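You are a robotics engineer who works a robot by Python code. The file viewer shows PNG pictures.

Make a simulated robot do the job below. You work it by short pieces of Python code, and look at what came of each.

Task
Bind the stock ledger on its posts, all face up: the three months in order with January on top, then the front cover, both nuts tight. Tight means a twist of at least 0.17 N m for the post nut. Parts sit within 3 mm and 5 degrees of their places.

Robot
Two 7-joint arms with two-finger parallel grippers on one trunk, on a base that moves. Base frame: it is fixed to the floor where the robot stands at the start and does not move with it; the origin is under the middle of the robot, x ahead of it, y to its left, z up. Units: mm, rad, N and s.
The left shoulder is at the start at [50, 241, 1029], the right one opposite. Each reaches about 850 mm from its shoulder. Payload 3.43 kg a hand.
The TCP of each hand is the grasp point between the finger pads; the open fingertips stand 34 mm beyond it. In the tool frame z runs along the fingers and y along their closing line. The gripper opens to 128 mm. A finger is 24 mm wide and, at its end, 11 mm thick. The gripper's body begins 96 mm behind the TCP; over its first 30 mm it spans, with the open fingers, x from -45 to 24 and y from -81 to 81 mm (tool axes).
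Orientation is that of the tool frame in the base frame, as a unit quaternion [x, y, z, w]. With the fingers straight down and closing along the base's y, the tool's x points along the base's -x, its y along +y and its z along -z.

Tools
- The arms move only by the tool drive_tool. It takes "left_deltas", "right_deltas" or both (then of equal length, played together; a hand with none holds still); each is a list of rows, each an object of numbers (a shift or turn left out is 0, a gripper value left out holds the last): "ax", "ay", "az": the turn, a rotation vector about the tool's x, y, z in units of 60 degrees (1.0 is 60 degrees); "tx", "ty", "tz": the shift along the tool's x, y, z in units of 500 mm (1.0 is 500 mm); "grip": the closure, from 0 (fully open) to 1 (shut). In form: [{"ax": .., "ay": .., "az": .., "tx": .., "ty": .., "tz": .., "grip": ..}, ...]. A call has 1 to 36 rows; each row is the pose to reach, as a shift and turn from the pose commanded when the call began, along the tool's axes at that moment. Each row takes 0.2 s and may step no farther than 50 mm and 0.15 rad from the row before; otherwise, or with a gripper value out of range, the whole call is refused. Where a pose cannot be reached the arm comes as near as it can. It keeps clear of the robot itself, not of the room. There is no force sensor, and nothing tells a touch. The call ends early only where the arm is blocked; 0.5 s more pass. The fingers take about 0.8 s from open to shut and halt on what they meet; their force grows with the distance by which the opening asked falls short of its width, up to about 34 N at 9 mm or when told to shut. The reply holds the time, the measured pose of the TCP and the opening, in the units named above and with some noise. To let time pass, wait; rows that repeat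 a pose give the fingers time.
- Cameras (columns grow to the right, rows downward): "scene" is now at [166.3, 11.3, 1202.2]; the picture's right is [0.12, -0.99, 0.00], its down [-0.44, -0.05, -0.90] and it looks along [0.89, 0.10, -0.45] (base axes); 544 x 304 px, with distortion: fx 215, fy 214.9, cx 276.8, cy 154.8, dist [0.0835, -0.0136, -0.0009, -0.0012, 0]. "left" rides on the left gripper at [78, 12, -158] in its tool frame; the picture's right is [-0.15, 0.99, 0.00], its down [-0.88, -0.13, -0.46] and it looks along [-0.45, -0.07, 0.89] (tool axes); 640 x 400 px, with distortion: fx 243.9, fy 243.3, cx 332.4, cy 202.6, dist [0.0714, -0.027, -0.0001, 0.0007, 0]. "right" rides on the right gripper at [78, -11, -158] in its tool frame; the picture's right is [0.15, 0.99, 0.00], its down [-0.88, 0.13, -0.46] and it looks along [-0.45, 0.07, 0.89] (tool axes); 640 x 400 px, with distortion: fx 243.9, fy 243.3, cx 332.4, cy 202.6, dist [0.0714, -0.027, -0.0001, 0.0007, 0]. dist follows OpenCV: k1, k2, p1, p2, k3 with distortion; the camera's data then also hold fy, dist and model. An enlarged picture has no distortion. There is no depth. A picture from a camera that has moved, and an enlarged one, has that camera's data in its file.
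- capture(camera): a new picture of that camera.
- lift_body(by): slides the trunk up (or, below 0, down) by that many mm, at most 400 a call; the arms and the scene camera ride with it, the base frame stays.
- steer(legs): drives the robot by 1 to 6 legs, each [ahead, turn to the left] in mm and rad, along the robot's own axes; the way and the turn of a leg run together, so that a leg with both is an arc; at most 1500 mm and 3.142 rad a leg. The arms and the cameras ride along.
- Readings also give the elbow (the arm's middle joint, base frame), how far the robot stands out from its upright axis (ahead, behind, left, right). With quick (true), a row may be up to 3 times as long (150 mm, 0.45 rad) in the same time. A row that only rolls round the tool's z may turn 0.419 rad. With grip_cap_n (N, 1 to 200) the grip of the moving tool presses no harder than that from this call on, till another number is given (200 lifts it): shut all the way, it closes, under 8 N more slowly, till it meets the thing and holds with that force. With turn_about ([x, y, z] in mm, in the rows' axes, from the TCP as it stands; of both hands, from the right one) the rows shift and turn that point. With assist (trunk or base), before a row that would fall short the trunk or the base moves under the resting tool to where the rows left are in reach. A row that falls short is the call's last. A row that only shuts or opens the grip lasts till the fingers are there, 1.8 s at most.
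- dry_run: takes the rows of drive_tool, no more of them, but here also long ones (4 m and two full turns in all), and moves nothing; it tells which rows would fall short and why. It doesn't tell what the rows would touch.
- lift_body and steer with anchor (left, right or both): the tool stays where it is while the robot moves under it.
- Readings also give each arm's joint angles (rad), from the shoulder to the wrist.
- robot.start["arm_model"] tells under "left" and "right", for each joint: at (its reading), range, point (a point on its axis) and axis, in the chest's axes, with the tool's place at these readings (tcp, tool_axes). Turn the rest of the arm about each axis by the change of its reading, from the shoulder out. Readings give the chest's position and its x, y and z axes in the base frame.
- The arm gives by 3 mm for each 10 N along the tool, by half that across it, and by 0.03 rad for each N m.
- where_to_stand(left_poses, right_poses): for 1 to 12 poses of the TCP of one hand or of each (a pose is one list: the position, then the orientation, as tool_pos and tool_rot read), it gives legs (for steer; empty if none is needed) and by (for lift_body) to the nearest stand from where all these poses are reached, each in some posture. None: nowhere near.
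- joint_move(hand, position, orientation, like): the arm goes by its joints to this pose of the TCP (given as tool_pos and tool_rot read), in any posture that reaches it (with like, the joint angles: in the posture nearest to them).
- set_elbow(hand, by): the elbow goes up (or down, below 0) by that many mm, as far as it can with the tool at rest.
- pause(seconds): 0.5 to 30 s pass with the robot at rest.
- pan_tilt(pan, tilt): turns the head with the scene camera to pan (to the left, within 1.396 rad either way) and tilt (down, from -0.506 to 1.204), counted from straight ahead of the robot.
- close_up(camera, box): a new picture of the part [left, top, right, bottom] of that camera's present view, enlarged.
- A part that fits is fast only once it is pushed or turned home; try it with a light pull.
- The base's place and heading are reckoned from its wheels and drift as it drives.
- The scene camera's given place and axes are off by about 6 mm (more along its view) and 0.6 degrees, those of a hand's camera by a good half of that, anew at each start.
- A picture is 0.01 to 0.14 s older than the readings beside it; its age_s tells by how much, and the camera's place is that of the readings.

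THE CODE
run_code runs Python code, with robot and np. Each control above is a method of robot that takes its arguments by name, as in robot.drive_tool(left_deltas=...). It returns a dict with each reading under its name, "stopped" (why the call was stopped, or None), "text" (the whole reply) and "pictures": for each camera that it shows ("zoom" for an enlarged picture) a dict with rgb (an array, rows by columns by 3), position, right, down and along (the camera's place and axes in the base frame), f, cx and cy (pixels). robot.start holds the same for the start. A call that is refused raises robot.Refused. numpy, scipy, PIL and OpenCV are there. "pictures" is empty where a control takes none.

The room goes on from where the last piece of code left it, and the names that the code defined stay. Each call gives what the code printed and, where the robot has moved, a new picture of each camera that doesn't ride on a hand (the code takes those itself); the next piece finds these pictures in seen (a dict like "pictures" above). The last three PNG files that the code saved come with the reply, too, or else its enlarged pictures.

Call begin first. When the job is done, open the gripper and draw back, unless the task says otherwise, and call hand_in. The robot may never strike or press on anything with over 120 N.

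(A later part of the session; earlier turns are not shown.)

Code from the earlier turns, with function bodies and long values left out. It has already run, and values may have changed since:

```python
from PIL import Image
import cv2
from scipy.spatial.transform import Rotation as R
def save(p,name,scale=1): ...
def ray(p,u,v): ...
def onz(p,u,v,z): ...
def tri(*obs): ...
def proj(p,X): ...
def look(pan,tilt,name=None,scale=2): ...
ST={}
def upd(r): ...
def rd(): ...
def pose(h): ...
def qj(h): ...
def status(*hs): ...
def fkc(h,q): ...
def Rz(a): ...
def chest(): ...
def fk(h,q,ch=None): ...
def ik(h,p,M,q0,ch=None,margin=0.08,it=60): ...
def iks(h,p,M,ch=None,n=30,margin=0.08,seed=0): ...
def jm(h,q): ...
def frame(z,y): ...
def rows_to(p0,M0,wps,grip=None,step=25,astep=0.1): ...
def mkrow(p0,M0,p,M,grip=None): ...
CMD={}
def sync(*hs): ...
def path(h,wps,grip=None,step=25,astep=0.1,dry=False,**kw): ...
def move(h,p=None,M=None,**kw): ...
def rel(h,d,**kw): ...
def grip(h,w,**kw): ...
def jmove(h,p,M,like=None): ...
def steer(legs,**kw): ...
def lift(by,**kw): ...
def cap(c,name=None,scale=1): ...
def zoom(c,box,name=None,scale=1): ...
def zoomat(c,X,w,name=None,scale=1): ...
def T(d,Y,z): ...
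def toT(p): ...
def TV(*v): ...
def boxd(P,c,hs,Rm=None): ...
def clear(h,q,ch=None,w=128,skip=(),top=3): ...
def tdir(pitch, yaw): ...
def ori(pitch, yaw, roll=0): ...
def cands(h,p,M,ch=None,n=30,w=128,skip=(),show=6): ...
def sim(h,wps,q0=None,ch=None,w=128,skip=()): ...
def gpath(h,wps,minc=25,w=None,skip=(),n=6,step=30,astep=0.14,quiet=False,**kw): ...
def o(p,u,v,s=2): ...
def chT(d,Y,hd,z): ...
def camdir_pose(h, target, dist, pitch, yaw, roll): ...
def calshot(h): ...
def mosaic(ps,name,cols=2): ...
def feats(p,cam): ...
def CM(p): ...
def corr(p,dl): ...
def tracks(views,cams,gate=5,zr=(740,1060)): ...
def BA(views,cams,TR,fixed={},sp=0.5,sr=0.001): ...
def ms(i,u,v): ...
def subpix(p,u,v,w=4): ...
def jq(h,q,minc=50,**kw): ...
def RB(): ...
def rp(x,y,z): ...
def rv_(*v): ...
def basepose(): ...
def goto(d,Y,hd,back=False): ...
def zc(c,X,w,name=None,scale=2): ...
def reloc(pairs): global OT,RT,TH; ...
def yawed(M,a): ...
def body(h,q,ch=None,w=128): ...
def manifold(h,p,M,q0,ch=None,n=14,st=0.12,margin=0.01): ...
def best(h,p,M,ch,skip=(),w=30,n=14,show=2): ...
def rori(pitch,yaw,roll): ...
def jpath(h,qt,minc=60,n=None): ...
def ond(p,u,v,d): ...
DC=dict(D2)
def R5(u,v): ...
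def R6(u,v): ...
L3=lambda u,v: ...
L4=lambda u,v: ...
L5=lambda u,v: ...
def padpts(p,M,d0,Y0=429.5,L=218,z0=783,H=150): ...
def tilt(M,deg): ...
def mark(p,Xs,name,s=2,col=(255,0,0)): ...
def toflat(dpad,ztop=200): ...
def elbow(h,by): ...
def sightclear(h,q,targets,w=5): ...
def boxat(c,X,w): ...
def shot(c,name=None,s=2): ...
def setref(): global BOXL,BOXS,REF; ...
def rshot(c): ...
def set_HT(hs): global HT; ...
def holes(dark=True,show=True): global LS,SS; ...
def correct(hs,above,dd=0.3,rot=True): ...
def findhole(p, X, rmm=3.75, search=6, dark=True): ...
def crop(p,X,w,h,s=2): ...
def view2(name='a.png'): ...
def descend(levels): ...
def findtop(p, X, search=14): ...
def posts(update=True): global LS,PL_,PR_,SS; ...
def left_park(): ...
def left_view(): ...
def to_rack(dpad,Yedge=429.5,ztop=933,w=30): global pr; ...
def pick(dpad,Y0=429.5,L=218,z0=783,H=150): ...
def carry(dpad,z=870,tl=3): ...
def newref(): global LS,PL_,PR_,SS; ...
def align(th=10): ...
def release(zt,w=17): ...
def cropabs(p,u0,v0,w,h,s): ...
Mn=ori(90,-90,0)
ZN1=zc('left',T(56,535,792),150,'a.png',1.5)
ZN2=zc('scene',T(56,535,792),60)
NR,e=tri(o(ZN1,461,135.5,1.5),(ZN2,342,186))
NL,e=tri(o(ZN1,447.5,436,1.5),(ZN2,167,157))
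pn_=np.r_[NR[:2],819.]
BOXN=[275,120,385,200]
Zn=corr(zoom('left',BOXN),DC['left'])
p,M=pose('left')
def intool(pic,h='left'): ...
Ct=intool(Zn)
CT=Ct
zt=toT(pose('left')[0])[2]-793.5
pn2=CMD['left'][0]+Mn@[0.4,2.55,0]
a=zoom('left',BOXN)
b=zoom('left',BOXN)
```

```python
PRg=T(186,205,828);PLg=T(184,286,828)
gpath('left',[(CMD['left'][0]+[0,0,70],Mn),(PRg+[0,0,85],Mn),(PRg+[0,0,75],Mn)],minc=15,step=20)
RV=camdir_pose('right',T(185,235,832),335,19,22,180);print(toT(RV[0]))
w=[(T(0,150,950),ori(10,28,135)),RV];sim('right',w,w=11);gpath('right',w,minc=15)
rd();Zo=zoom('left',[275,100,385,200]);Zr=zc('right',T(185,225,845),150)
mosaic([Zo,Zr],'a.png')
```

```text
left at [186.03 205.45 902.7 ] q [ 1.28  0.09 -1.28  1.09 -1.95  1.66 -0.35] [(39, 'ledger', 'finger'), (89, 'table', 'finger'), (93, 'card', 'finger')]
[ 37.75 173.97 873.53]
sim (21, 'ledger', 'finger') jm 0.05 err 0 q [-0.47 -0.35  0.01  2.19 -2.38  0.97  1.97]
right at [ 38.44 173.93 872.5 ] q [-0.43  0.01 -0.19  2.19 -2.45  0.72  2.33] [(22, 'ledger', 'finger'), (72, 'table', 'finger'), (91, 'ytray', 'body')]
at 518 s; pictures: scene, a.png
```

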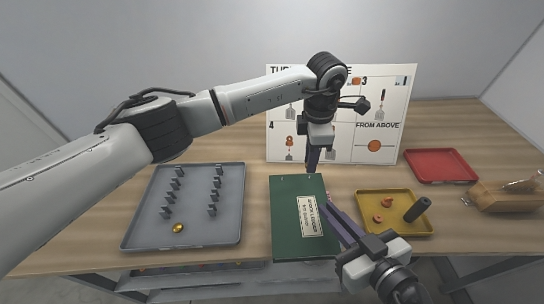

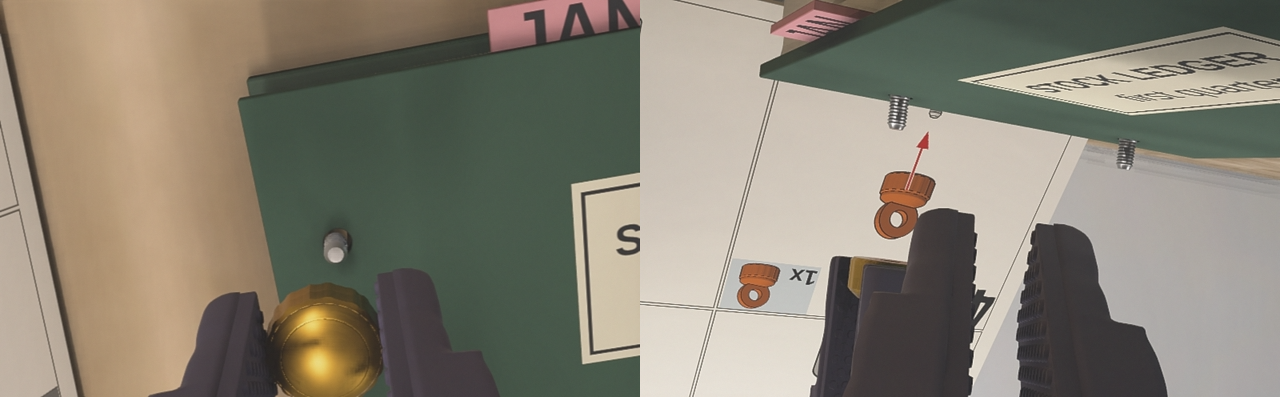

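```python
def ownpic(z):
    q=dict(z)
    for k in('position','right','down','along'):q[k]=CT[k]
    return q
Zoc=corr(Zo,DC['left'])
Xp,e=tri((Zoc,336,254),(Zr,897-640,129));print(toT(Xp),e)
zt=pose('left')[0][2]-Xp[2];pt=onz(ownpic(Zo),336,254,zt);print('post in tool',pt)
print('nut ring centre in tool',[onz(ownpic(Zo),325,352,z) for z in(24,25.5,27)])
tgt=CMD['left'][0]+Mn@[pt[0],pt[1],0];tgt[2]=CMD['left'][0][2]-(zt-36.5-6)
path('left',[(tgt,Mn)],step=10);rd()
def side(name=None,X=None):
    z=zc('right',PRg+[0,0,4] if X is None else X,80);im=np.ascontiguousarray(z['rgb'][::-1,::-1])
    if name:Image.fromarray(cv2.resize(im,None,fx=1.5,fy=1.5,interpolation=cv2.INTER_CUBIC)).save(name)
    return z,im
Zs1,_=side('a.png');print(toT(pose('left')[0]))
```

```text
[184.49 201.   828.63] [0.71, 0.71]
post in tool [ 4.    3.28 74.27]
nut ring centre in tool [array([ 0.14,  0.09, 24.  ]), array([-0.52, -0.02, 25.5 ]), array([-1.17, -0.12, 27.  ])]
[183.72 202.15 870.6 ]
at 520 s; pictures: scene, a.png
```

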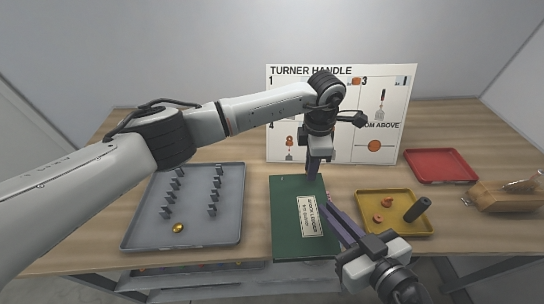

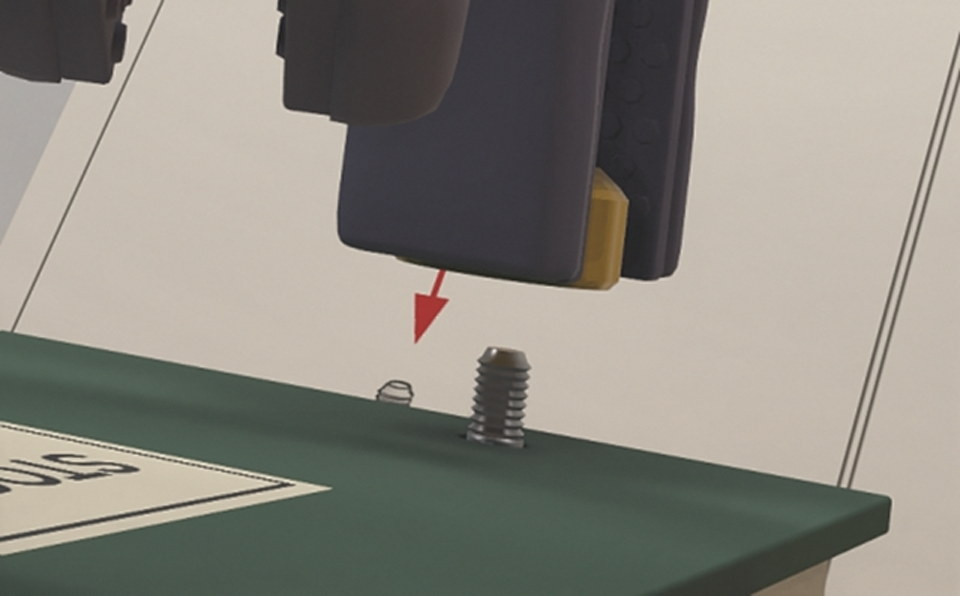

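```python
p=CMD['left'][0];M1=yawed(Mn,105)
gpath('left',[(p+[0,0,30],Mn),(p+[0,0,30],M1)],minc=5,astep=0.14);rd()
Zo=zoom('left',[275,100,385,200],'a.png',1.5)
zt=pose('left')[0][2]-Xp[2];print(zt,proj(ownpic(Zo),[0,0,zt]))
```

```text
left at [182.56 201.31 901.6 ] q [ 1.19  0.04 -1.11  1.08 -2.13  1.75  1.45] [(37, 'ledger', 'finger'), (87, 'table', 'finger'), (101, 'card', 'finger')]
73.06513508407681 [[325.41 272.67]]
at 525 s; pictures: scene, a.png
```

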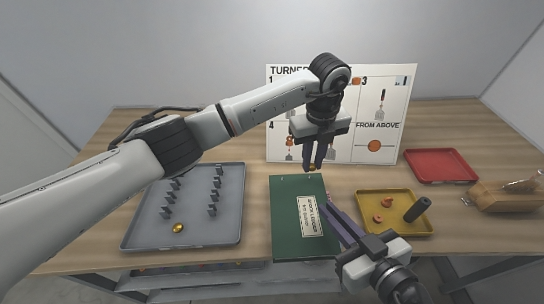

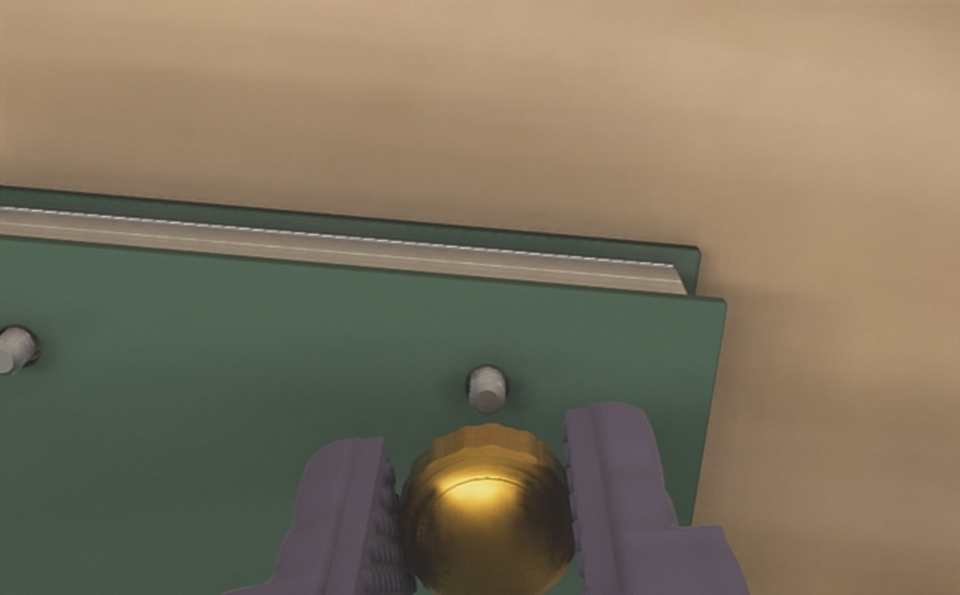

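```python
O=ownpic(Zo)
for dz in(-2,0,2):
    a,b=onz(*o(O,488,400,1.5),zt+dz),onz(*o(O,2,362,1.5),zt+dz);print(a,np.linalg.norm(a-b))
pt=onz(*o(O,488,400,1.5),zt)
tgt=CMD['left'][0]+M1@[pt[0]*0.8,pt[1],0];tgt[2]=p[2]-5.3
path('left',[(tgt,M1)],step=8);rd();Zs2,_=side('a.png');print(toT(pose('left')[0]))
```

```text
[ 2.28  0.3  71.07] 79.12916699238241
[ 1.6   0.19 73.07] 79.81685142360946
[ 0.92  0.08 75.07] 80.50453585483652
[185.51 202.39 866.3 ]
at 527 s; pictures: scene, a.png
```

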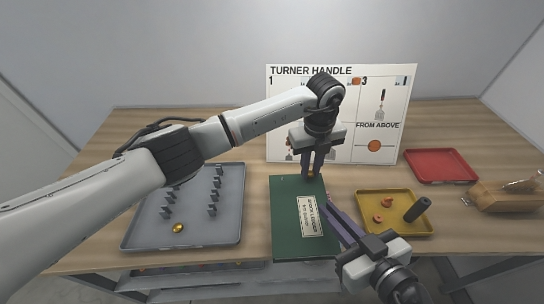

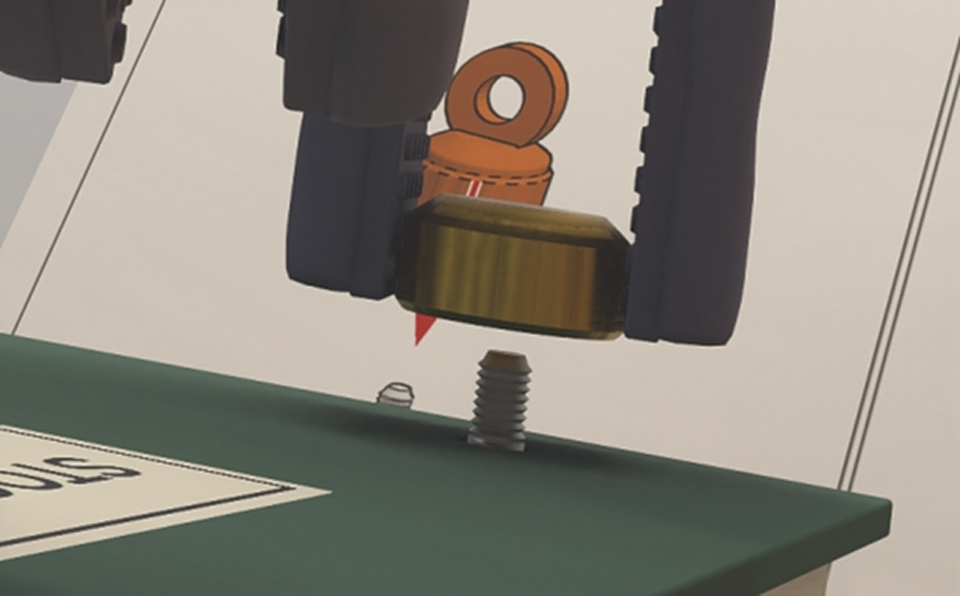

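```python
ims=[]
def sidec():
    z,im=side();return im[90:340,170:520]
for dz in(-3,-2,-2,-2):
    rel('left',[0,0,dz],step=2);ims.append(sidec());print(round(CMD['left'][0][2],1),pose('left')[0]-CMD['left'][0])
mosaic(ims,'a.png',4)
```

```text
862.9 [0.01 0.33 0.27]
860.9 [-0.79  0.03 -0.33]
858.9 [0.21 0.63 0.17]
856.9 [0.81 0.13 1.07]
at 529 s; pictures: scene, a.png
```

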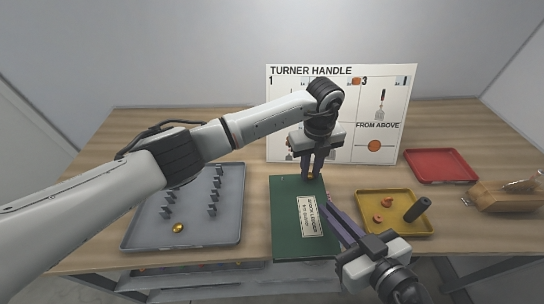

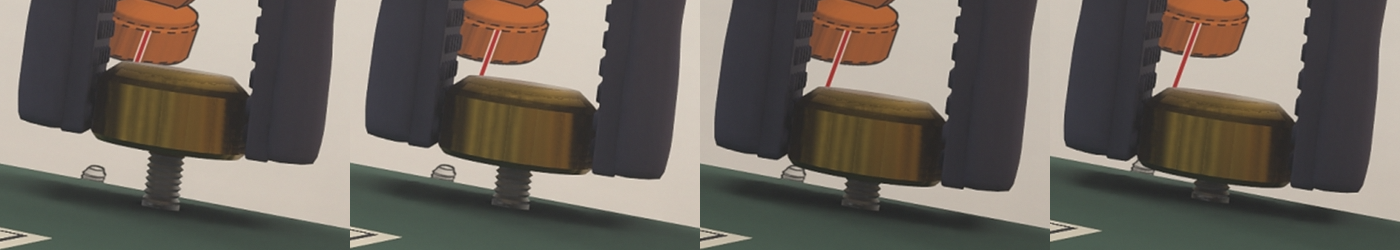

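```python
BOXR=boxat('right',PRg+[0,0,2],80)
def sidec():
    z=zoom('right',BOXR);return np.ascontiguousarray(z['rgb'][::-1,::-1][90:340,150:500])
ims=[sidec()]
for dz in(-1,-1):
    rel('left',[0,0,dz],step=2);ims.append(sidec());print(round(CMD['left'][0][2],1),pose('left')[0]-CMD['left'][0])
mosaic(ims,'a.png',3)
```

```text
855.9 [0.81 0.13 2.07]
854.9 [0.81 0.13 3.07]
at 530 s; pictures: scene, a.png
```

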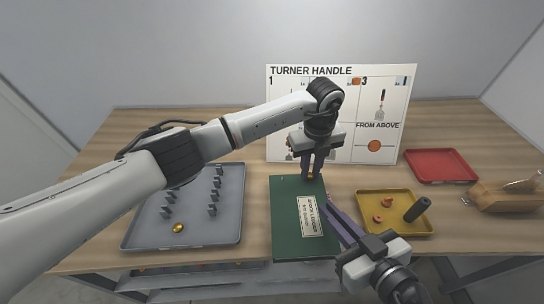

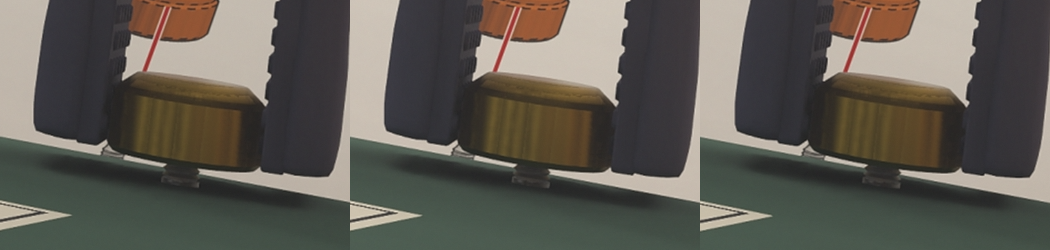

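```python
BOXG=boxat('scene',T(85,243,818),200)
def ledger_ref():
    global LG
    LG=zoom('scene',BOXG)
def ledger_shift():
    z=zoom('scene',BOXG);g0=cv2.cvtColor(LG['rgb'],cv2.COLOR_RGB2GRAY);g=cv2.cvtColor(z['rgb'],cv2.COLOR_RGB2GRAY);out=[]
    for X in (T(-25,318,818),T(100,200,818)):
        u,v=np.round(proj(corr(LG,DC['scene']),X)[0]).astype(int)
        tp=g0[v-20:v+20,u-20:u+20];m=cv2.matchTemplate(g[max(0,v-45):v+45,u-45:u+45],tp,cv2.TM_CCOEFF_NORMED);j,i=np.unravel_index(m.argmax(),m.shape);out.append((int(i-25),int(j-25),round(float(m.max()),2)))
    return out
def twist(deg,dz=0,astep=0.1):
    p,M=CMD['left'];n=int(np.ceil(abs(deg)/60))
    path('left',[(p+[0,0,dz*k/n],yawed(M,-deg*k/n)) for k in range(1,n+1)],astep=astep)
    pm,Mm=pose('left');lag=R.from_matrix(CMD['left'][1].T@Mm).as_rotvec()
    print('q7',qj('left')[6].round(3),'z',pm[2],'off',pm-CMD['left'][0],'lag mrad',(lag*1e3).round(1),'w',ST['left_grip_width'],'ledger',ledger_shift())
ledger_ref();ims=[]
rel('left',[0,0,0.7])
for k in range(4):
    twist(45,-0.15);ims.append(sidec())
mosaic(ims,'a.png',4)
```

```text
q7 0.654 z 858.0 off [1.11 0.03 2.52] lag mrad [-1.2  2.6 -0.5] w 23.7 ledger [(0, 0, 0.98), (0, 0, 0.96)]
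q7 -0.112 z 856.5 off [-0.69 -0.47  1.17] lag mrad [-2.9  2.7  0.6] w 23.7 ledger [(0, 0, 0.98), (0, 0, 0.95)]
q7 -0.878 z 856.5 off [-0.39 -0.67  1.32] lag mrad [-0.7  6.3 -0.4] w 23.7 ledger [(0, 0, 0.99), (0, 0, 0.95)]
q7 -1.655 z 856.3 off [-0.59 -0.17  1.27] lag mrad [-2.1  1.9 -0.1] w 23.7 ledger [(0, -1, 0.99), (0, -1, 0.97)]
at 538 s; pictures: scene, a.png
```

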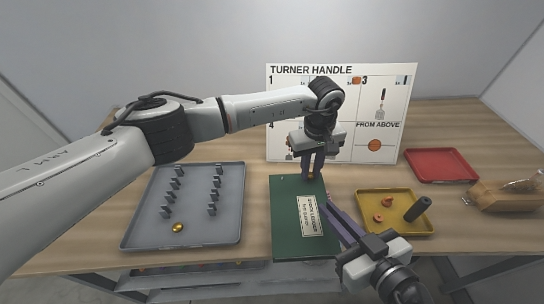

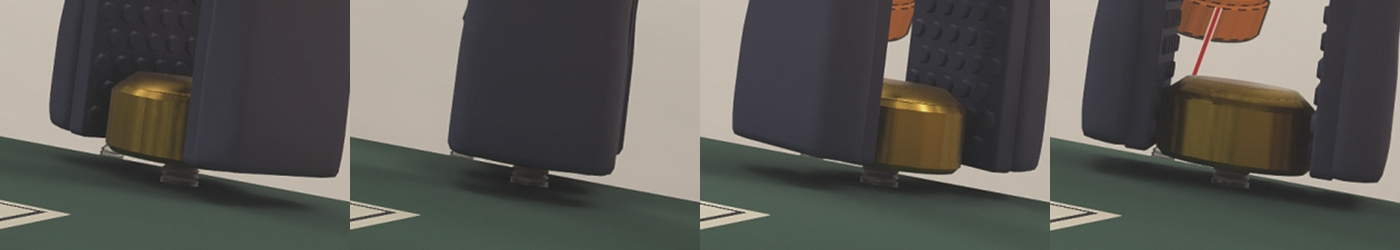

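```python
twist(65,-0.1)
def rewind(to=2.75,up=1.0):
    rel('left',[0,0,up]);grip('left',35)
    a=np.degrees(to-qj('left')[6]);p,M=CMD['left'];n=int(np.ceil(abs(a)/60))
    path('left',[(p,yawed(M,a*k/n)) for k in range(1,n+1)],astep=0.149)
    z=zoom('left',[275,130,385,215]);grip('left',28);print('regrip',grip('left',0),'q7',qj('left')[6].round(2),'z',pose('left')[0][2],pose('left')[0]-CMD['left'][0]);return z
z=rewind();ims=[z['rgb'][::2,::2],sidec()]
twist(75,-0.8);ims.append(sidec());twist(90,-0.3);twist(90,-0.3);ims.append(sidec())
mosaic(ims,'a.png',4)
```

```text
q7 -2.782 z 856.1 off [-0.69  1.73  1.17] lag mrad [2.7 0.7 3.3] w 23.6 ledger [(0, -1, 0.99), (0, -1, 0.95)]
regrip 23.6 q7 2.61 z 857.6 [-0.69  1.03  1.67]
q7 1.365 z 857.4 off [-0.69  1.23  2.27] lag mrad [ 0.1 -6.   0.9] w 23.6 ledger [(0, -1, 0.96), (0, -1, 0.91)]
q7 -0.164 z 856.6 off [0.41 0.03 1.77] lag mrad [-0.  -0.   1.3] w 23.6 ledger [(0, -1, 0.96), (0, -1, 0.96)]
q7 -1.716 z 856.4 off [ 0.71 -0.27  1.87] lag mrad [2.  0.  2.9] w 23.6 ledger [(0, -1, 0.96), (0, -1, 0.89)]
at 564 s; pictures: scene, a.png
```

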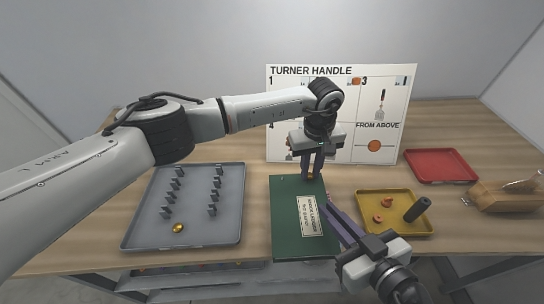

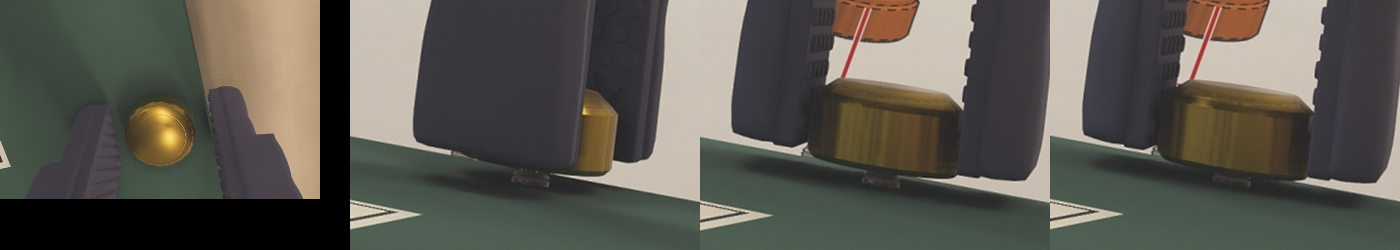

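```python
def twist(deg,dz=0,astep=0.1):
    p,M=CMD['left'];n=int(np.ceil(abs(deg)/60))
    path('left',[(p+[0,0,dz*k/n],yawed(M,-deg*k/n)) for k in range(1,n+1)],astep=astep)
    pm,Mm=pose('left');lag=R.from_matrix(CMD['left'][1].T@Mm).as_rotvec();ls=ledger_shift()
    print('q7',qj('left')[6].round(3),'z',pm[2],'off',pm-CMD['left'][0],'lag',(lag*1e3).round(1),'w',ST['left_grip_width'],'ledger',ls)
    return lag[2]*1e3,max(abs(x) for l in ls for x in l[:2])
twist(58,-0.1);rewind(up=1.2);ledger_ref();ims=[]
for k,a in enumerate([80,45,45,45,45,45]):
    lag,mv=twist(a,-0.5 if k==0 else -0.12)
    if k in(0,4):ims.append(sidec())
    if lag<-8 or mv>=3:print('resistance');break
ims.append(sidec());mosaic(ims,'a.png',4)
```

```text
q7 -2.717 z 856.8 off [ 0.71 -0.57  2.37] lag [-1.  -1.8  3.4] w 23.6 ledger [(0, -1, 0.96), (0, -1, 0.89)]
regrip 23.4 q7 2.61 z 855.2 [-0.19  0.43 -0.43]
q7 1.279 z 856.4 off [-0.29 -0.17  1.27] lag [ 1.9 -4.1  2.8] w 22.9 ledger [(0, 0, 1.0), (0, 0, 1.0)]
q7 0.517 z 856.3 off [-0.09  0.13  1.29] lag [ 0.2 -4.5  3.7] w 22.9 ledger [(0, 0, 0.96), (0, 0, 0.95)]
q7 -0.246 z 856.3 off [0.61 0.53 1.41] lag [-1.6 -4.2 -2.8] w 23.0 ledger [(0, 0, 0.97), (0, 0, 0.92)]
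q7 -1.019 z 856.1 off [1.01 0.33 1.33] lag [-1.9 -0.7  1.2] w 23.0 ledger [(0, 0, 0.98), (0, 0, 0.95)]
q7 -1.794 z 855.3 off [-0.69  0.43  0.65] lag [-2.1 -1.9 -1.2] w 23.0 ledger [(0, 0, 0.99), (0, 0, 0.96)]
q7 -2.569 z 855.2 off [-1.09  0.13  0.67] lag [-3.5 -2.8 -0.8] w 23.0 ledger [(0, 0, 0.99), (0, 0, 0.96)]
at 593 s; pictures: scene, a.png
```

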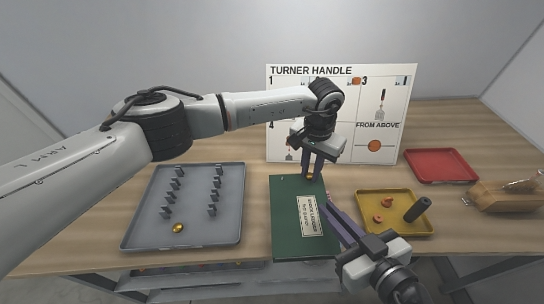

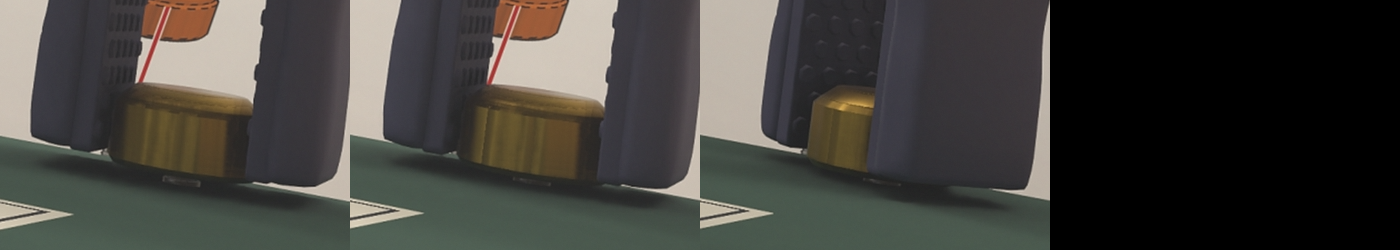

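```python
def stroke(first=-0.4):
    rewind(up=0.7);ledger_ref();ims=[]
    for k,a in enumerate([40,40,45,45,45,45,45]):
        lag,mv=twist(a,first if k==0 else -0.1)
        if k in(1,5):ims.append(sidec())
        if lag<-8 or mv>=3:print('resistance');break
    ims.append(sidec());mosaic(ims,'a.png',3)
stroke()
```

```text
regrip 23.9 q7 2.62 z 855.4 [ 0.71 -0.47  0.17]
q7 1.948 z 855.3 off [ 0.91 -0.57  0.47] lag [ 1.2 -3.8  0.2] w 23.9 ledger [(0, 0, 0.97), (0, -1, 0.93)]
q7 1.276 z 855.2 off [ 0.91 -0.87  0.47] lag [ 1.9 -4.1  0.5] w 23.9 ledger [(0, 0, 0.97), (0, -1, 0.93)]
q7 0.513 z 855.7 off [ 1.61 -0.87  1.07] lag [ 0.2 -4.5 -1.2] w 23.9 ledger [(0, -1, 0.99), (0, -1, 0.91)]
q7 -0.248 z 855.6 off [ 1.41 -0.77  1.07] lag [ 2.8 -0.1  0.6] w 23.9 ledger [(0, -1, 0.99), (0, -1, 0.91)]
q7 -1.019 z 855.4 off [ 1.31 -0.57  0.97] lag [1.2 2.6 0.8] w 23.9 ledger [(0, -1, 0.99), (0, -1, 0.92)]
q7 -1.796 z 855.3 off [ 1.31 -0.37  0.97] lag [-0.  -0.   0.5] w 23.9 ledger [(0, -1, 0.99), (0, -1, 0.93)]
q7 -2.581 z 854.6 off [0.71 0.53 0.37] lag [2.6 1.  3.3] w 23.9 ledger [(0, -1, 0.98), (0, -1, 0.99)]
at 618 s; pictures: scene, a.png
```

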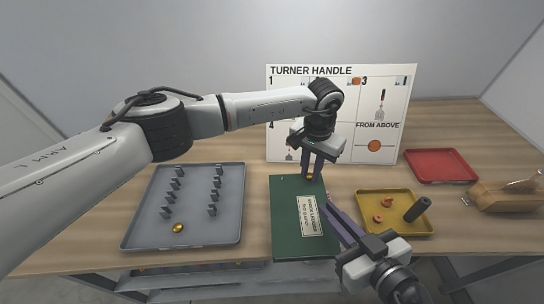

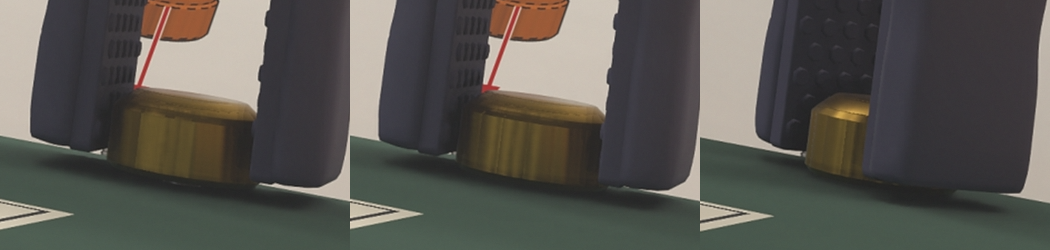

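```python
stroke()
```

```text
regrip 22.8 q7 2.63 z 854.9 [ 0.51  0.93 -0.03]
q7 1.963 z 854.8 off [0.91 0.73 0.27] lag [-4.4  0.7 -5.3] w 22.8 ledger [(0, 0, 1.0), (0, 0, 1.0)]
q7 1.279 z 854.7 off [1.01 0.33 0.27] lag [-2.1 -1.9 -0.7] w 22.8 ledger [(0, 0, 0.99), (0, 0, 1.0)]
q7 0.52 z 854.5 off [0.81 0.03 0.17] lag [-1.8  0.8  1.6] w 22.8 ledger [(0, 0, 1.0), (0, 0, 1.0)]
q7 -0.243 z 854.4 off [0.51 0.03 0.17] lag [-2.7  2.9 -2.3] w 22.8 ledger [(0, 0, 1.0), (0, 0, 1.0)]
q7 -1.025 z 854.3 off [0.31 0.23 0.17] lag [-1.4  3.7  1.7] w 22.8 ledger [(0, 0, 0.98), (0, 1, 0.94)]
q7 -1.799 z 854.2 off [0.31 0.43 0.17] lag [ 2.2  5.9 -0.7] w 22.8 ledger [(0, 0, 0.99), (0, 1, 0.89)]
q7 -2.566 z 854.1 off [0.51 0.43 0.17] lag [-3.6  1.7 -7.4] w 23.0 ledger [(0, 0, 0.98), (0, 1, 0.86)]
at 642 s; pictures: scene, a.png
```

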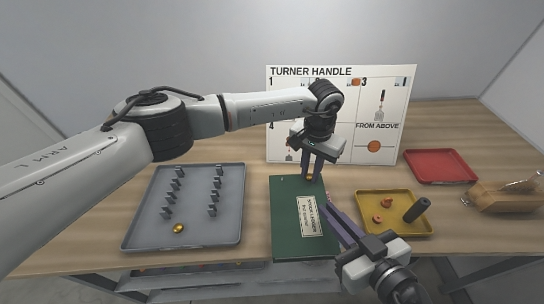

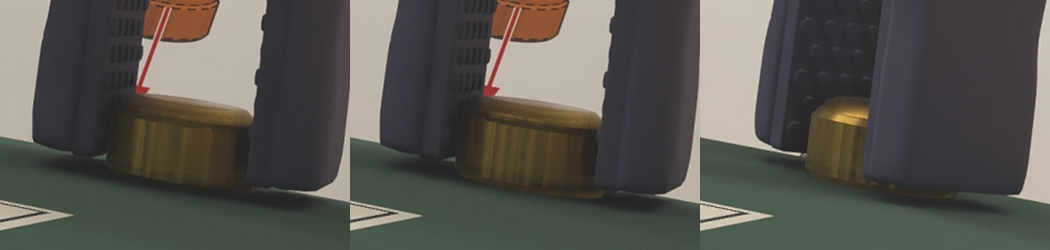

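```python
rewind(to=1.4,up=0.8);ledger_ref()
BOXK=[290,145,370,205]
def ownc(): return zoom('left',BOXK)['rgb'][40:340,110:430]
ims=[ownc()]
for k in range(5):
    lag,mv=twist(12,0,astep=0.07);ims.append(ownc())
    if mv>=4:print('ledger turns');break
mosaic(ims,'a.png',3)
```

```text
regrip 23.4 q7 1.34 z 856.3 [ 1.31 -0.47  1.57]
q7 1.136 z 856.2 off [ 1.01 -0.57  1.47] lag [-2.4 -3.7 -4.8] w 22.6 ledger [(0, 0, 1.0), (0, 0, 1.0)]
q7 0.939 z 856.2 off [ 0.81 -0.67  1.47] lag [-2.   0.4 -9.3] w 22.6 ledger [(0, 0, 0.99), (0, 0, 1.0)]
q7 0.745 z 856.1 off [0.51 0.23 1.37] lag [ -3.8   7.6 -13.3] w 22.9 ledger [(0, 0, 0.98), (0, 0, 0.97)]
q7 0.534 z 856.0 off [0.61 0.03 1.27] lag [  0.   -0.  -10.6] w 23.1 ledger [(0, 0, 0.98), (0, 0, 0.97)]
q7 0.332 z 855.9 off [0.61 0.03 1.17] lag [ -1.7   1.  -13.3] w 23.1 ledger [(0, 0, 0.97), (0, 0, 0.96)]
at 657 s; pictures: scene, a.png
```

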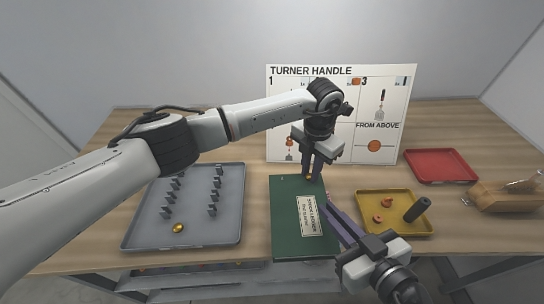

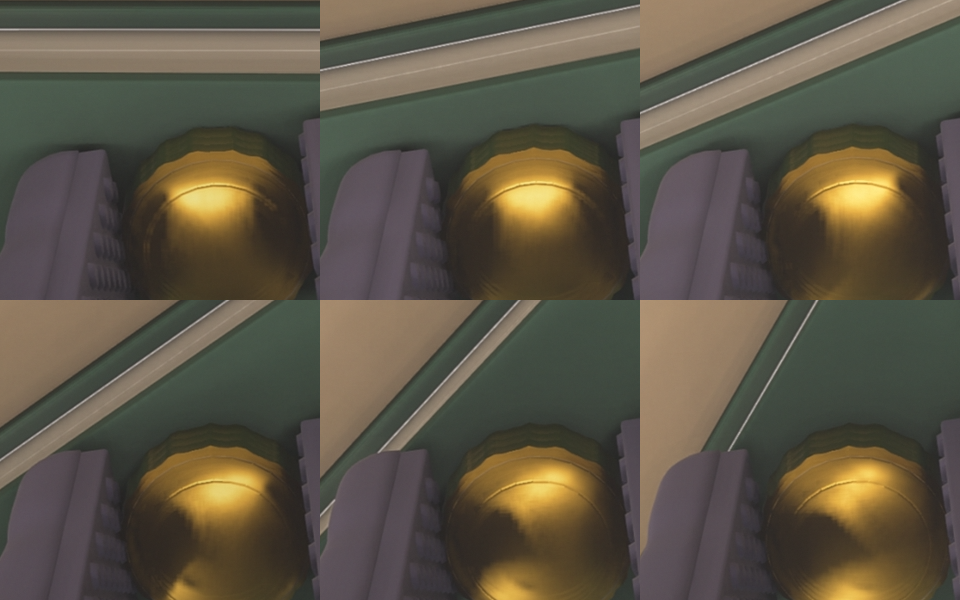

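```python
def springback():
    rd();M1_=pose('left')[1];q1=qj('left');a=zoom('left',[200,40,460,200])
    grip('left',35);rd();M2_=pose('left')[1];b=zoom('left',[200,40,460,200])
    d=R.from_matrix(M1_.T@M2_).as_rotvec()
    g0,g1=[cv2.cvtColor(x['rgb'],cv2.COLOR_RGB2GRAY).astype(np.float32)[:280] for x in(a,b)]
    try:
        _,Hh=cv2.findTransformECC(g0,g1,np.eye(2,3,dtype=np.float32),cv2.MOTION_EUCLIDEAN,(3,100,1e-7),None,3);ang=np.arctan2(Hh[1,0],Hh[0,0])*1e3
    except Exception as e: ang=None
    print('spring-back mrad',(d*1e3).round(1),'-> N m',round(d[2]/0.03,2),'dq',(qj('left')-q1).round(3).tolist(),'picture turn mrad',ang)
twist(10,0,astep=0.06);springback()
gpath('left',[(CMD['left'][0]+[0,0,45],CMD['left'][1])],minc=-20,step=15)
side('a.png');
```

```text
q7 0.161 z 855.9 off [0.41 0.33 1.17] lag [ -2.1   4.  -14.1] w 23.2 ledger [(0, -1, 0.94), (0, 0, 0.91)]
spring-back mrad [ 1.6 -1.2 10. ] -> N m 0.33 dq [0.0, 0.0, -0.002, 0.0, -0.002, -0.003, -0.01] picture turn mrad -10.224694
left at [184.13 201.11 900.8 ] q [ 1.26  0.08 -1.26  1.08 -1.97  1.66  0.18] [(35, 'ledger', 'finger'), (85, 'table', 'finger'), (90, 'card', 'finger')]
at 660 s; pictures: scene, a.png
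```

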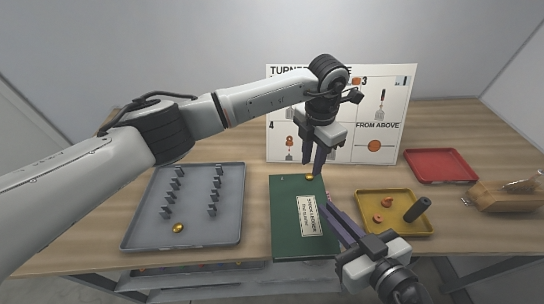

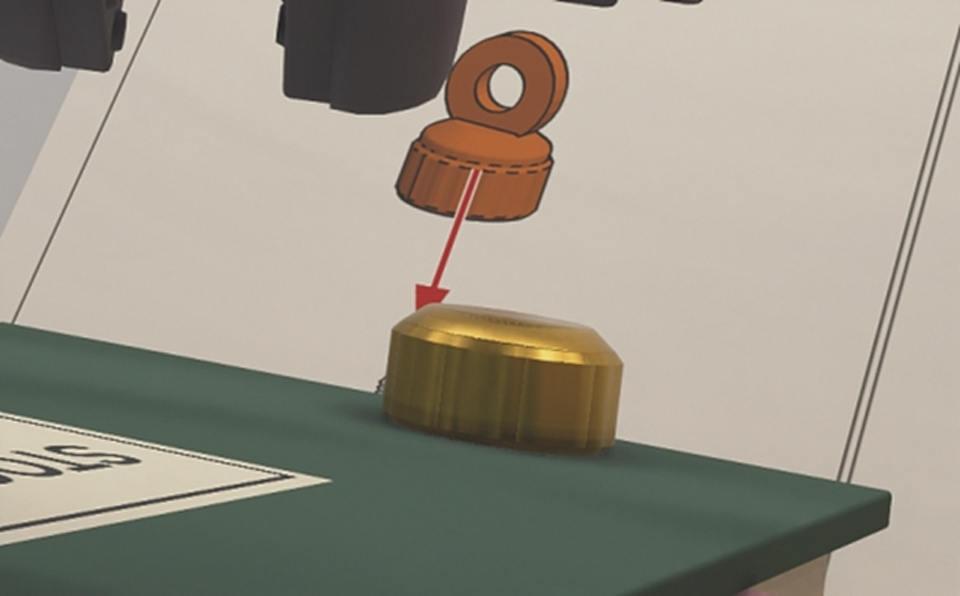

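```python
grip('left',40)
pn_=np.r_[NL[:2],819.]
gpath('left',[(T(180,260,930),Mn),(T(100,480,930),Mn),(pn_+[0,0,80],Mn),(pn_+[0,0,28],Mn)],minc=5,skip=('rack',),step=25);rd()
Zn=zoom('left',[275,110,385,205],'a.png',1.5);print(toT(pose('left')[0]))
```

```text
left at [ 63.92 558.24 848.5 ] q [ 0.87  1.33 -1.25  2.2  -1.92  1.38 -0.4 ] [(33, 'table', 'finger'), (206, 'ledger', 'cam'), (276, 'card', 'body')]
[ 64.09 558.37 848.3 ]
at 668 s; pictures: scene, a.png
```

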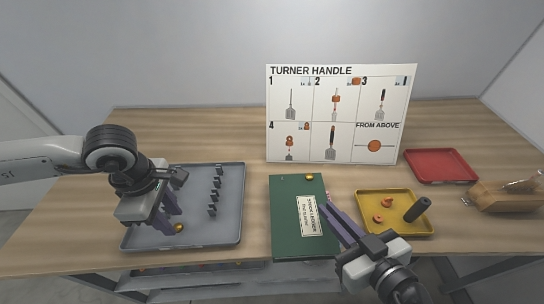

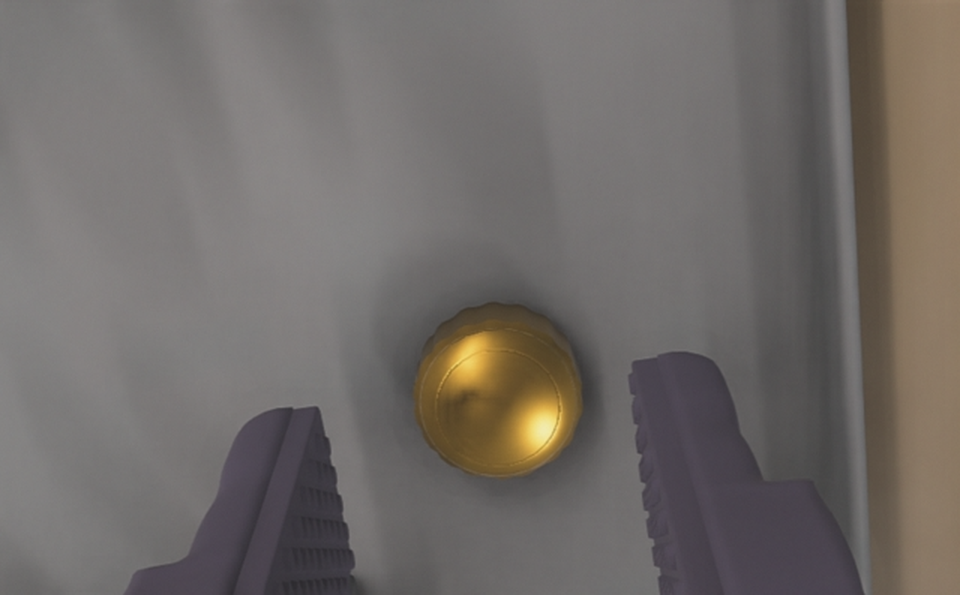

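```python
zt=pose('left')[0][2]-794.5;nt=onz(*o(ownpic(Zn),499,408,1.5),zt);print(nt)
pn2=CMD['left'][0]+Mn@[nt[0],nt[1],0];pn2[2]=819.6
gpath('left',[(pn2+[0,0,15],Mn),(pn2,Mn)],minc=-10,skip=('rack',),step=6);print(pose('left')[0]-CMD['left'][0])
print(grip('left',31));print(grip('left',0,grip_cap_n=200));rd();print(ST['left_grip_width'],pose('left')[0]-CMD['left'][0])
rel('left',[0,0,25],step=6)
PLg=Xp+TV(-1.5,80,0)
gpath('left',[(CMD['left'][0]+[0,0,70],Mn),(PLg+[0,0,85],Mn),(PLg+[0,0,74],M1)],minc=15,step=20,astep=0.14);rd()
Zo=zoom('left',[275,100,385,200],'a.png',1.5)
zt=pose('left')[0][2]-Xp[2];print(zt,proj(ownpic(Zo),[0,0,zt])*1.5)
```

```text
[ 0.41  1.64 53.8 ]
left at [ 63.89 557.83 820.4 ] q [ 0.82  1.3  -1.28  2.16 -1.98  1.32 -0.4 ] [(5, 'table', 'finger'), (185, 'ledger', 'cam'), (267, 'card', 'body')]
[ 0.94 -0.25  0.8 ]
31.4
23.7
23.7 [ 0.74 -0.25  1.1 ]
guard stop (7, 'rack', 'finger') 0 [ 1.12  0.82 -1.19  1.95 -1.84  1.71 -0.24]
16.765135084076746 [[486.79 551.3 ]]
at 674 s; pictures: scene, a.png
```

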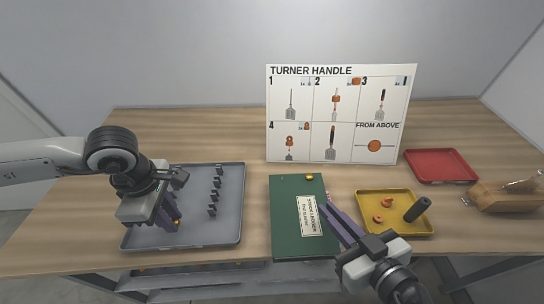

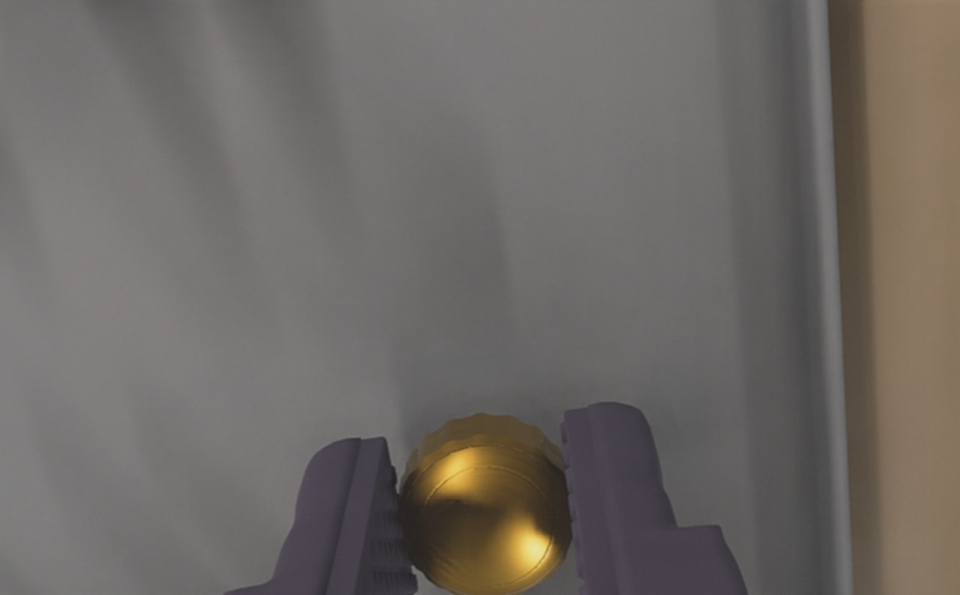

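```python
rel('left',[0,0,70],step=15)
gpath('left',[(PLg+[0,0,85],Mn),(PLg+[0,0,77],M1)],minc=15,step=20,astep=0.14);rd()
Zo=zoom('left',[275,100,385,200],'a.png',1.5)
zt=pose('left')[0][2]-Xp[2];print(zt,proj(ownpic(Zo),[0,0,zt])*1.5)
```

```text
left at [183.67 282.11 906.2 ] q [ 1.14  0.3  -1.1   1.38 -2.04  1.79  1.48] [(41, 'ledger', 'finger'), (91, 'table', 'finger'), (106, 'card', 'finger')]
77.46513508407679 [[488.19 400.31]]
at 684 s; pictures: scene, a.png
```

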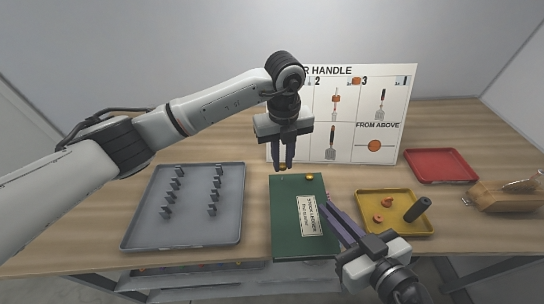

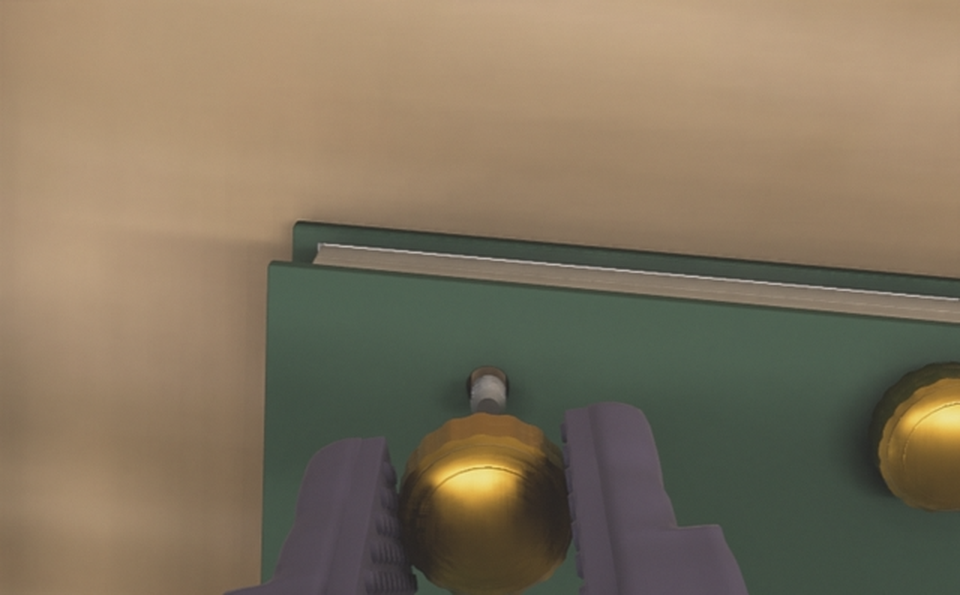

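```python
O=ownpic(Zo);pt=onz(*o(O,489,410,1.5),zt);print(pt,[onz(*o(O,488,517,1.5),z) for z in(24.5,26)])
AX=np.array([0.6,0,0])
tgt=CMD['left'][0]+M1@[pt[0]-AX[0],pt[1],0];tgt[2]=867.3
path('left',[(tgt,M1)],step=8);rd()
BOXR=boxat('right',PLg+[0,0,2],80)
z=zoom('right',BOXR);Image.fromarray(cv2.resize(np.ascontiguousarray(z['rgb'][::-1,::-1]),None,fx=1.5,fy=1.5,interpolation=cv2.INTER_CUBIC)).save('a.png')
```

```text
[-1.67 -0.16 77.47] [array([ 1.57,  0.35, 24.5 ]), array([ 0.93,  0.24, 26.  ])]
at 686 s; pictures: scene, a.png
```

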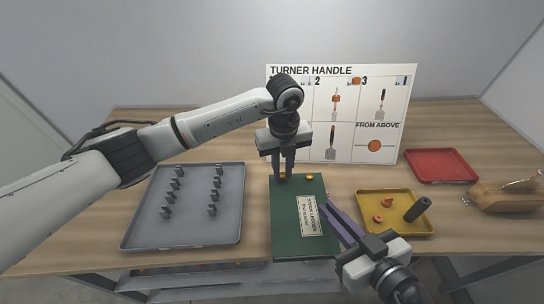

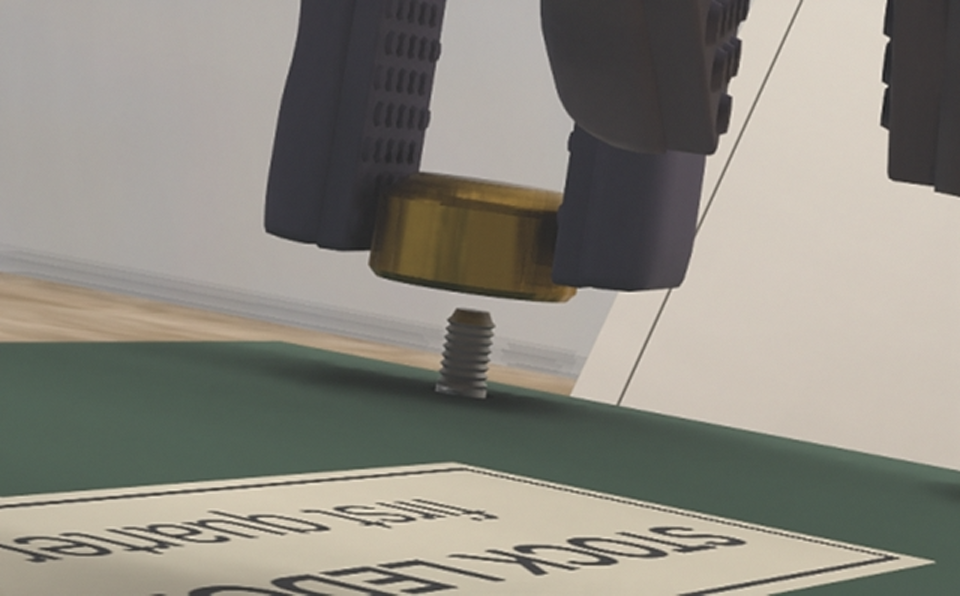

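```python
ims=[]
for dz in(-3,-3,-2.5,-1.5):
    rel('left',[0,0,dz],step=2);ims.append(sidec());print(round(CMD['left'][0][2],1),pose('left')[0]-CMD['left'][0])
mosaic(ims,'a.png',4)
```

```text
864.3 [ 1.06 -0.14  0.1 ]
861.3 [1.06 0.76 0.4 ]
858.8 [1.86 0.66 0.6 ]
857.3 [1.86 0.66 2.  ]
at 688 s; pictures: scene, a.png
```

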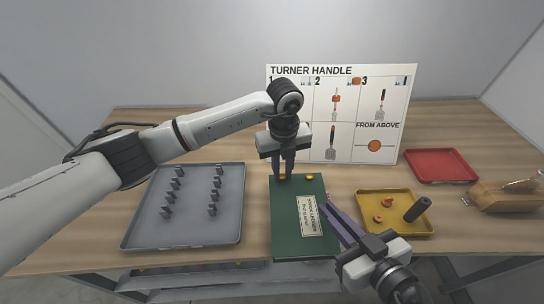

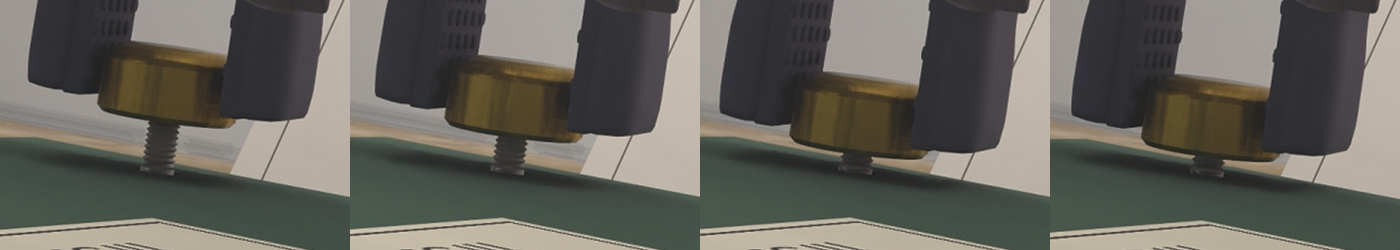

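```python
ledger_ref();rel('left',[0,0,-0.4])
p,M=CMD['left'];c=p+M@AX;ims=[sidec()]
for a in (90,180,240):
    w=[(c-yawed(M,-b)@AX+[0,0,-b/360],yawed(M,-b)) for b in (a-40,a-20,a)];path('left',w,astep=0.1);twist(0.01)
    if a==180:ims.append(sidec())
rel('left',[0,0,1.0]);grip('left',35);move('left',np.r_[c[:2],CMD['left'][0][2]])
rewind(up=0.0);twist(80,-0.8);twist(180,-0.4);ims.append(sidec());twist(45,-0.1)
rewind(up=0.9);twist(80,-0.8);twist(180,-0.4);ims.append(sidec());twist(45,-0.1)
mosaic(ims,'a.png',4)
```

```text
q7 -0.058 z 858.9 off [1.4  0.52 2.25] lag [ 4.3 -1.3  0.4] w 23.2 ledger [(0, 0, 0.99), (0, 0, 0.99)]
q7 -1.602 z 858.3 off [1.26 0.27 1.9 ] lag [-3.9 -2.1 -4.3] w 22.7 ledger [(0, 0, 0.99), (0, 0, 1.0)]
q7 -2.642 z 858.2 off [1.12 0.31 1.97] lag [-0.1 -4.5  0.8] w 22.7 ledger [(0, 0, 0.97), (0, 0, 0.94)]
regrip 23.6 q7 2.6 z 858.4 [1.26 0.22 1.17]
q7 1.286 z 858.2 off [ 1.26 -0.18  1.77] lag [-1.6  6.1 -3.2] w 23.6 ledger [(0, 0, 0.99), (0, 0, 0.99)]
q7 -1.796 z 856.2 off [ 1.06 -0.38  0.17] lag [-1.9  2.1  0.8] w 23.6 ledger [(0, 1, 0.95), (0, 1, 0.99)]
q7 -2.573 z 856.0 off [ 1.06 -0.28  0.07] lag [-2.7  3.5 -0.6] w 23.6 ledger [(0, 0, 0.94), (0, 1, 0.99)]
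regrip 23.2 q7 2.6 z 858.7 [0.66 0.32 1.87]
q7 1.278 z 858.4 off [0.36 0.32 2.37] lag [4.1 1.8 2.5] w 23.1 ledger [(0, 0, 0.99), (0, 0, 0.95)]
q7 -1.799 z 856.7 off [2.96 1.42 1.07] lag [ 4.  -0.2 -1.5] w 23.1 ledger [(0, 1, 0.96), (0, 1, 0.99)]
q7 -2.573 z 856.5 off [2.66 1.42 0.97] lag [ 0.  -4.5  2.4] w 22.8 ledger [(0, 1, 0.97), (0, 1, 0.97)]
at 750 s; pictures: scene, a.png
```

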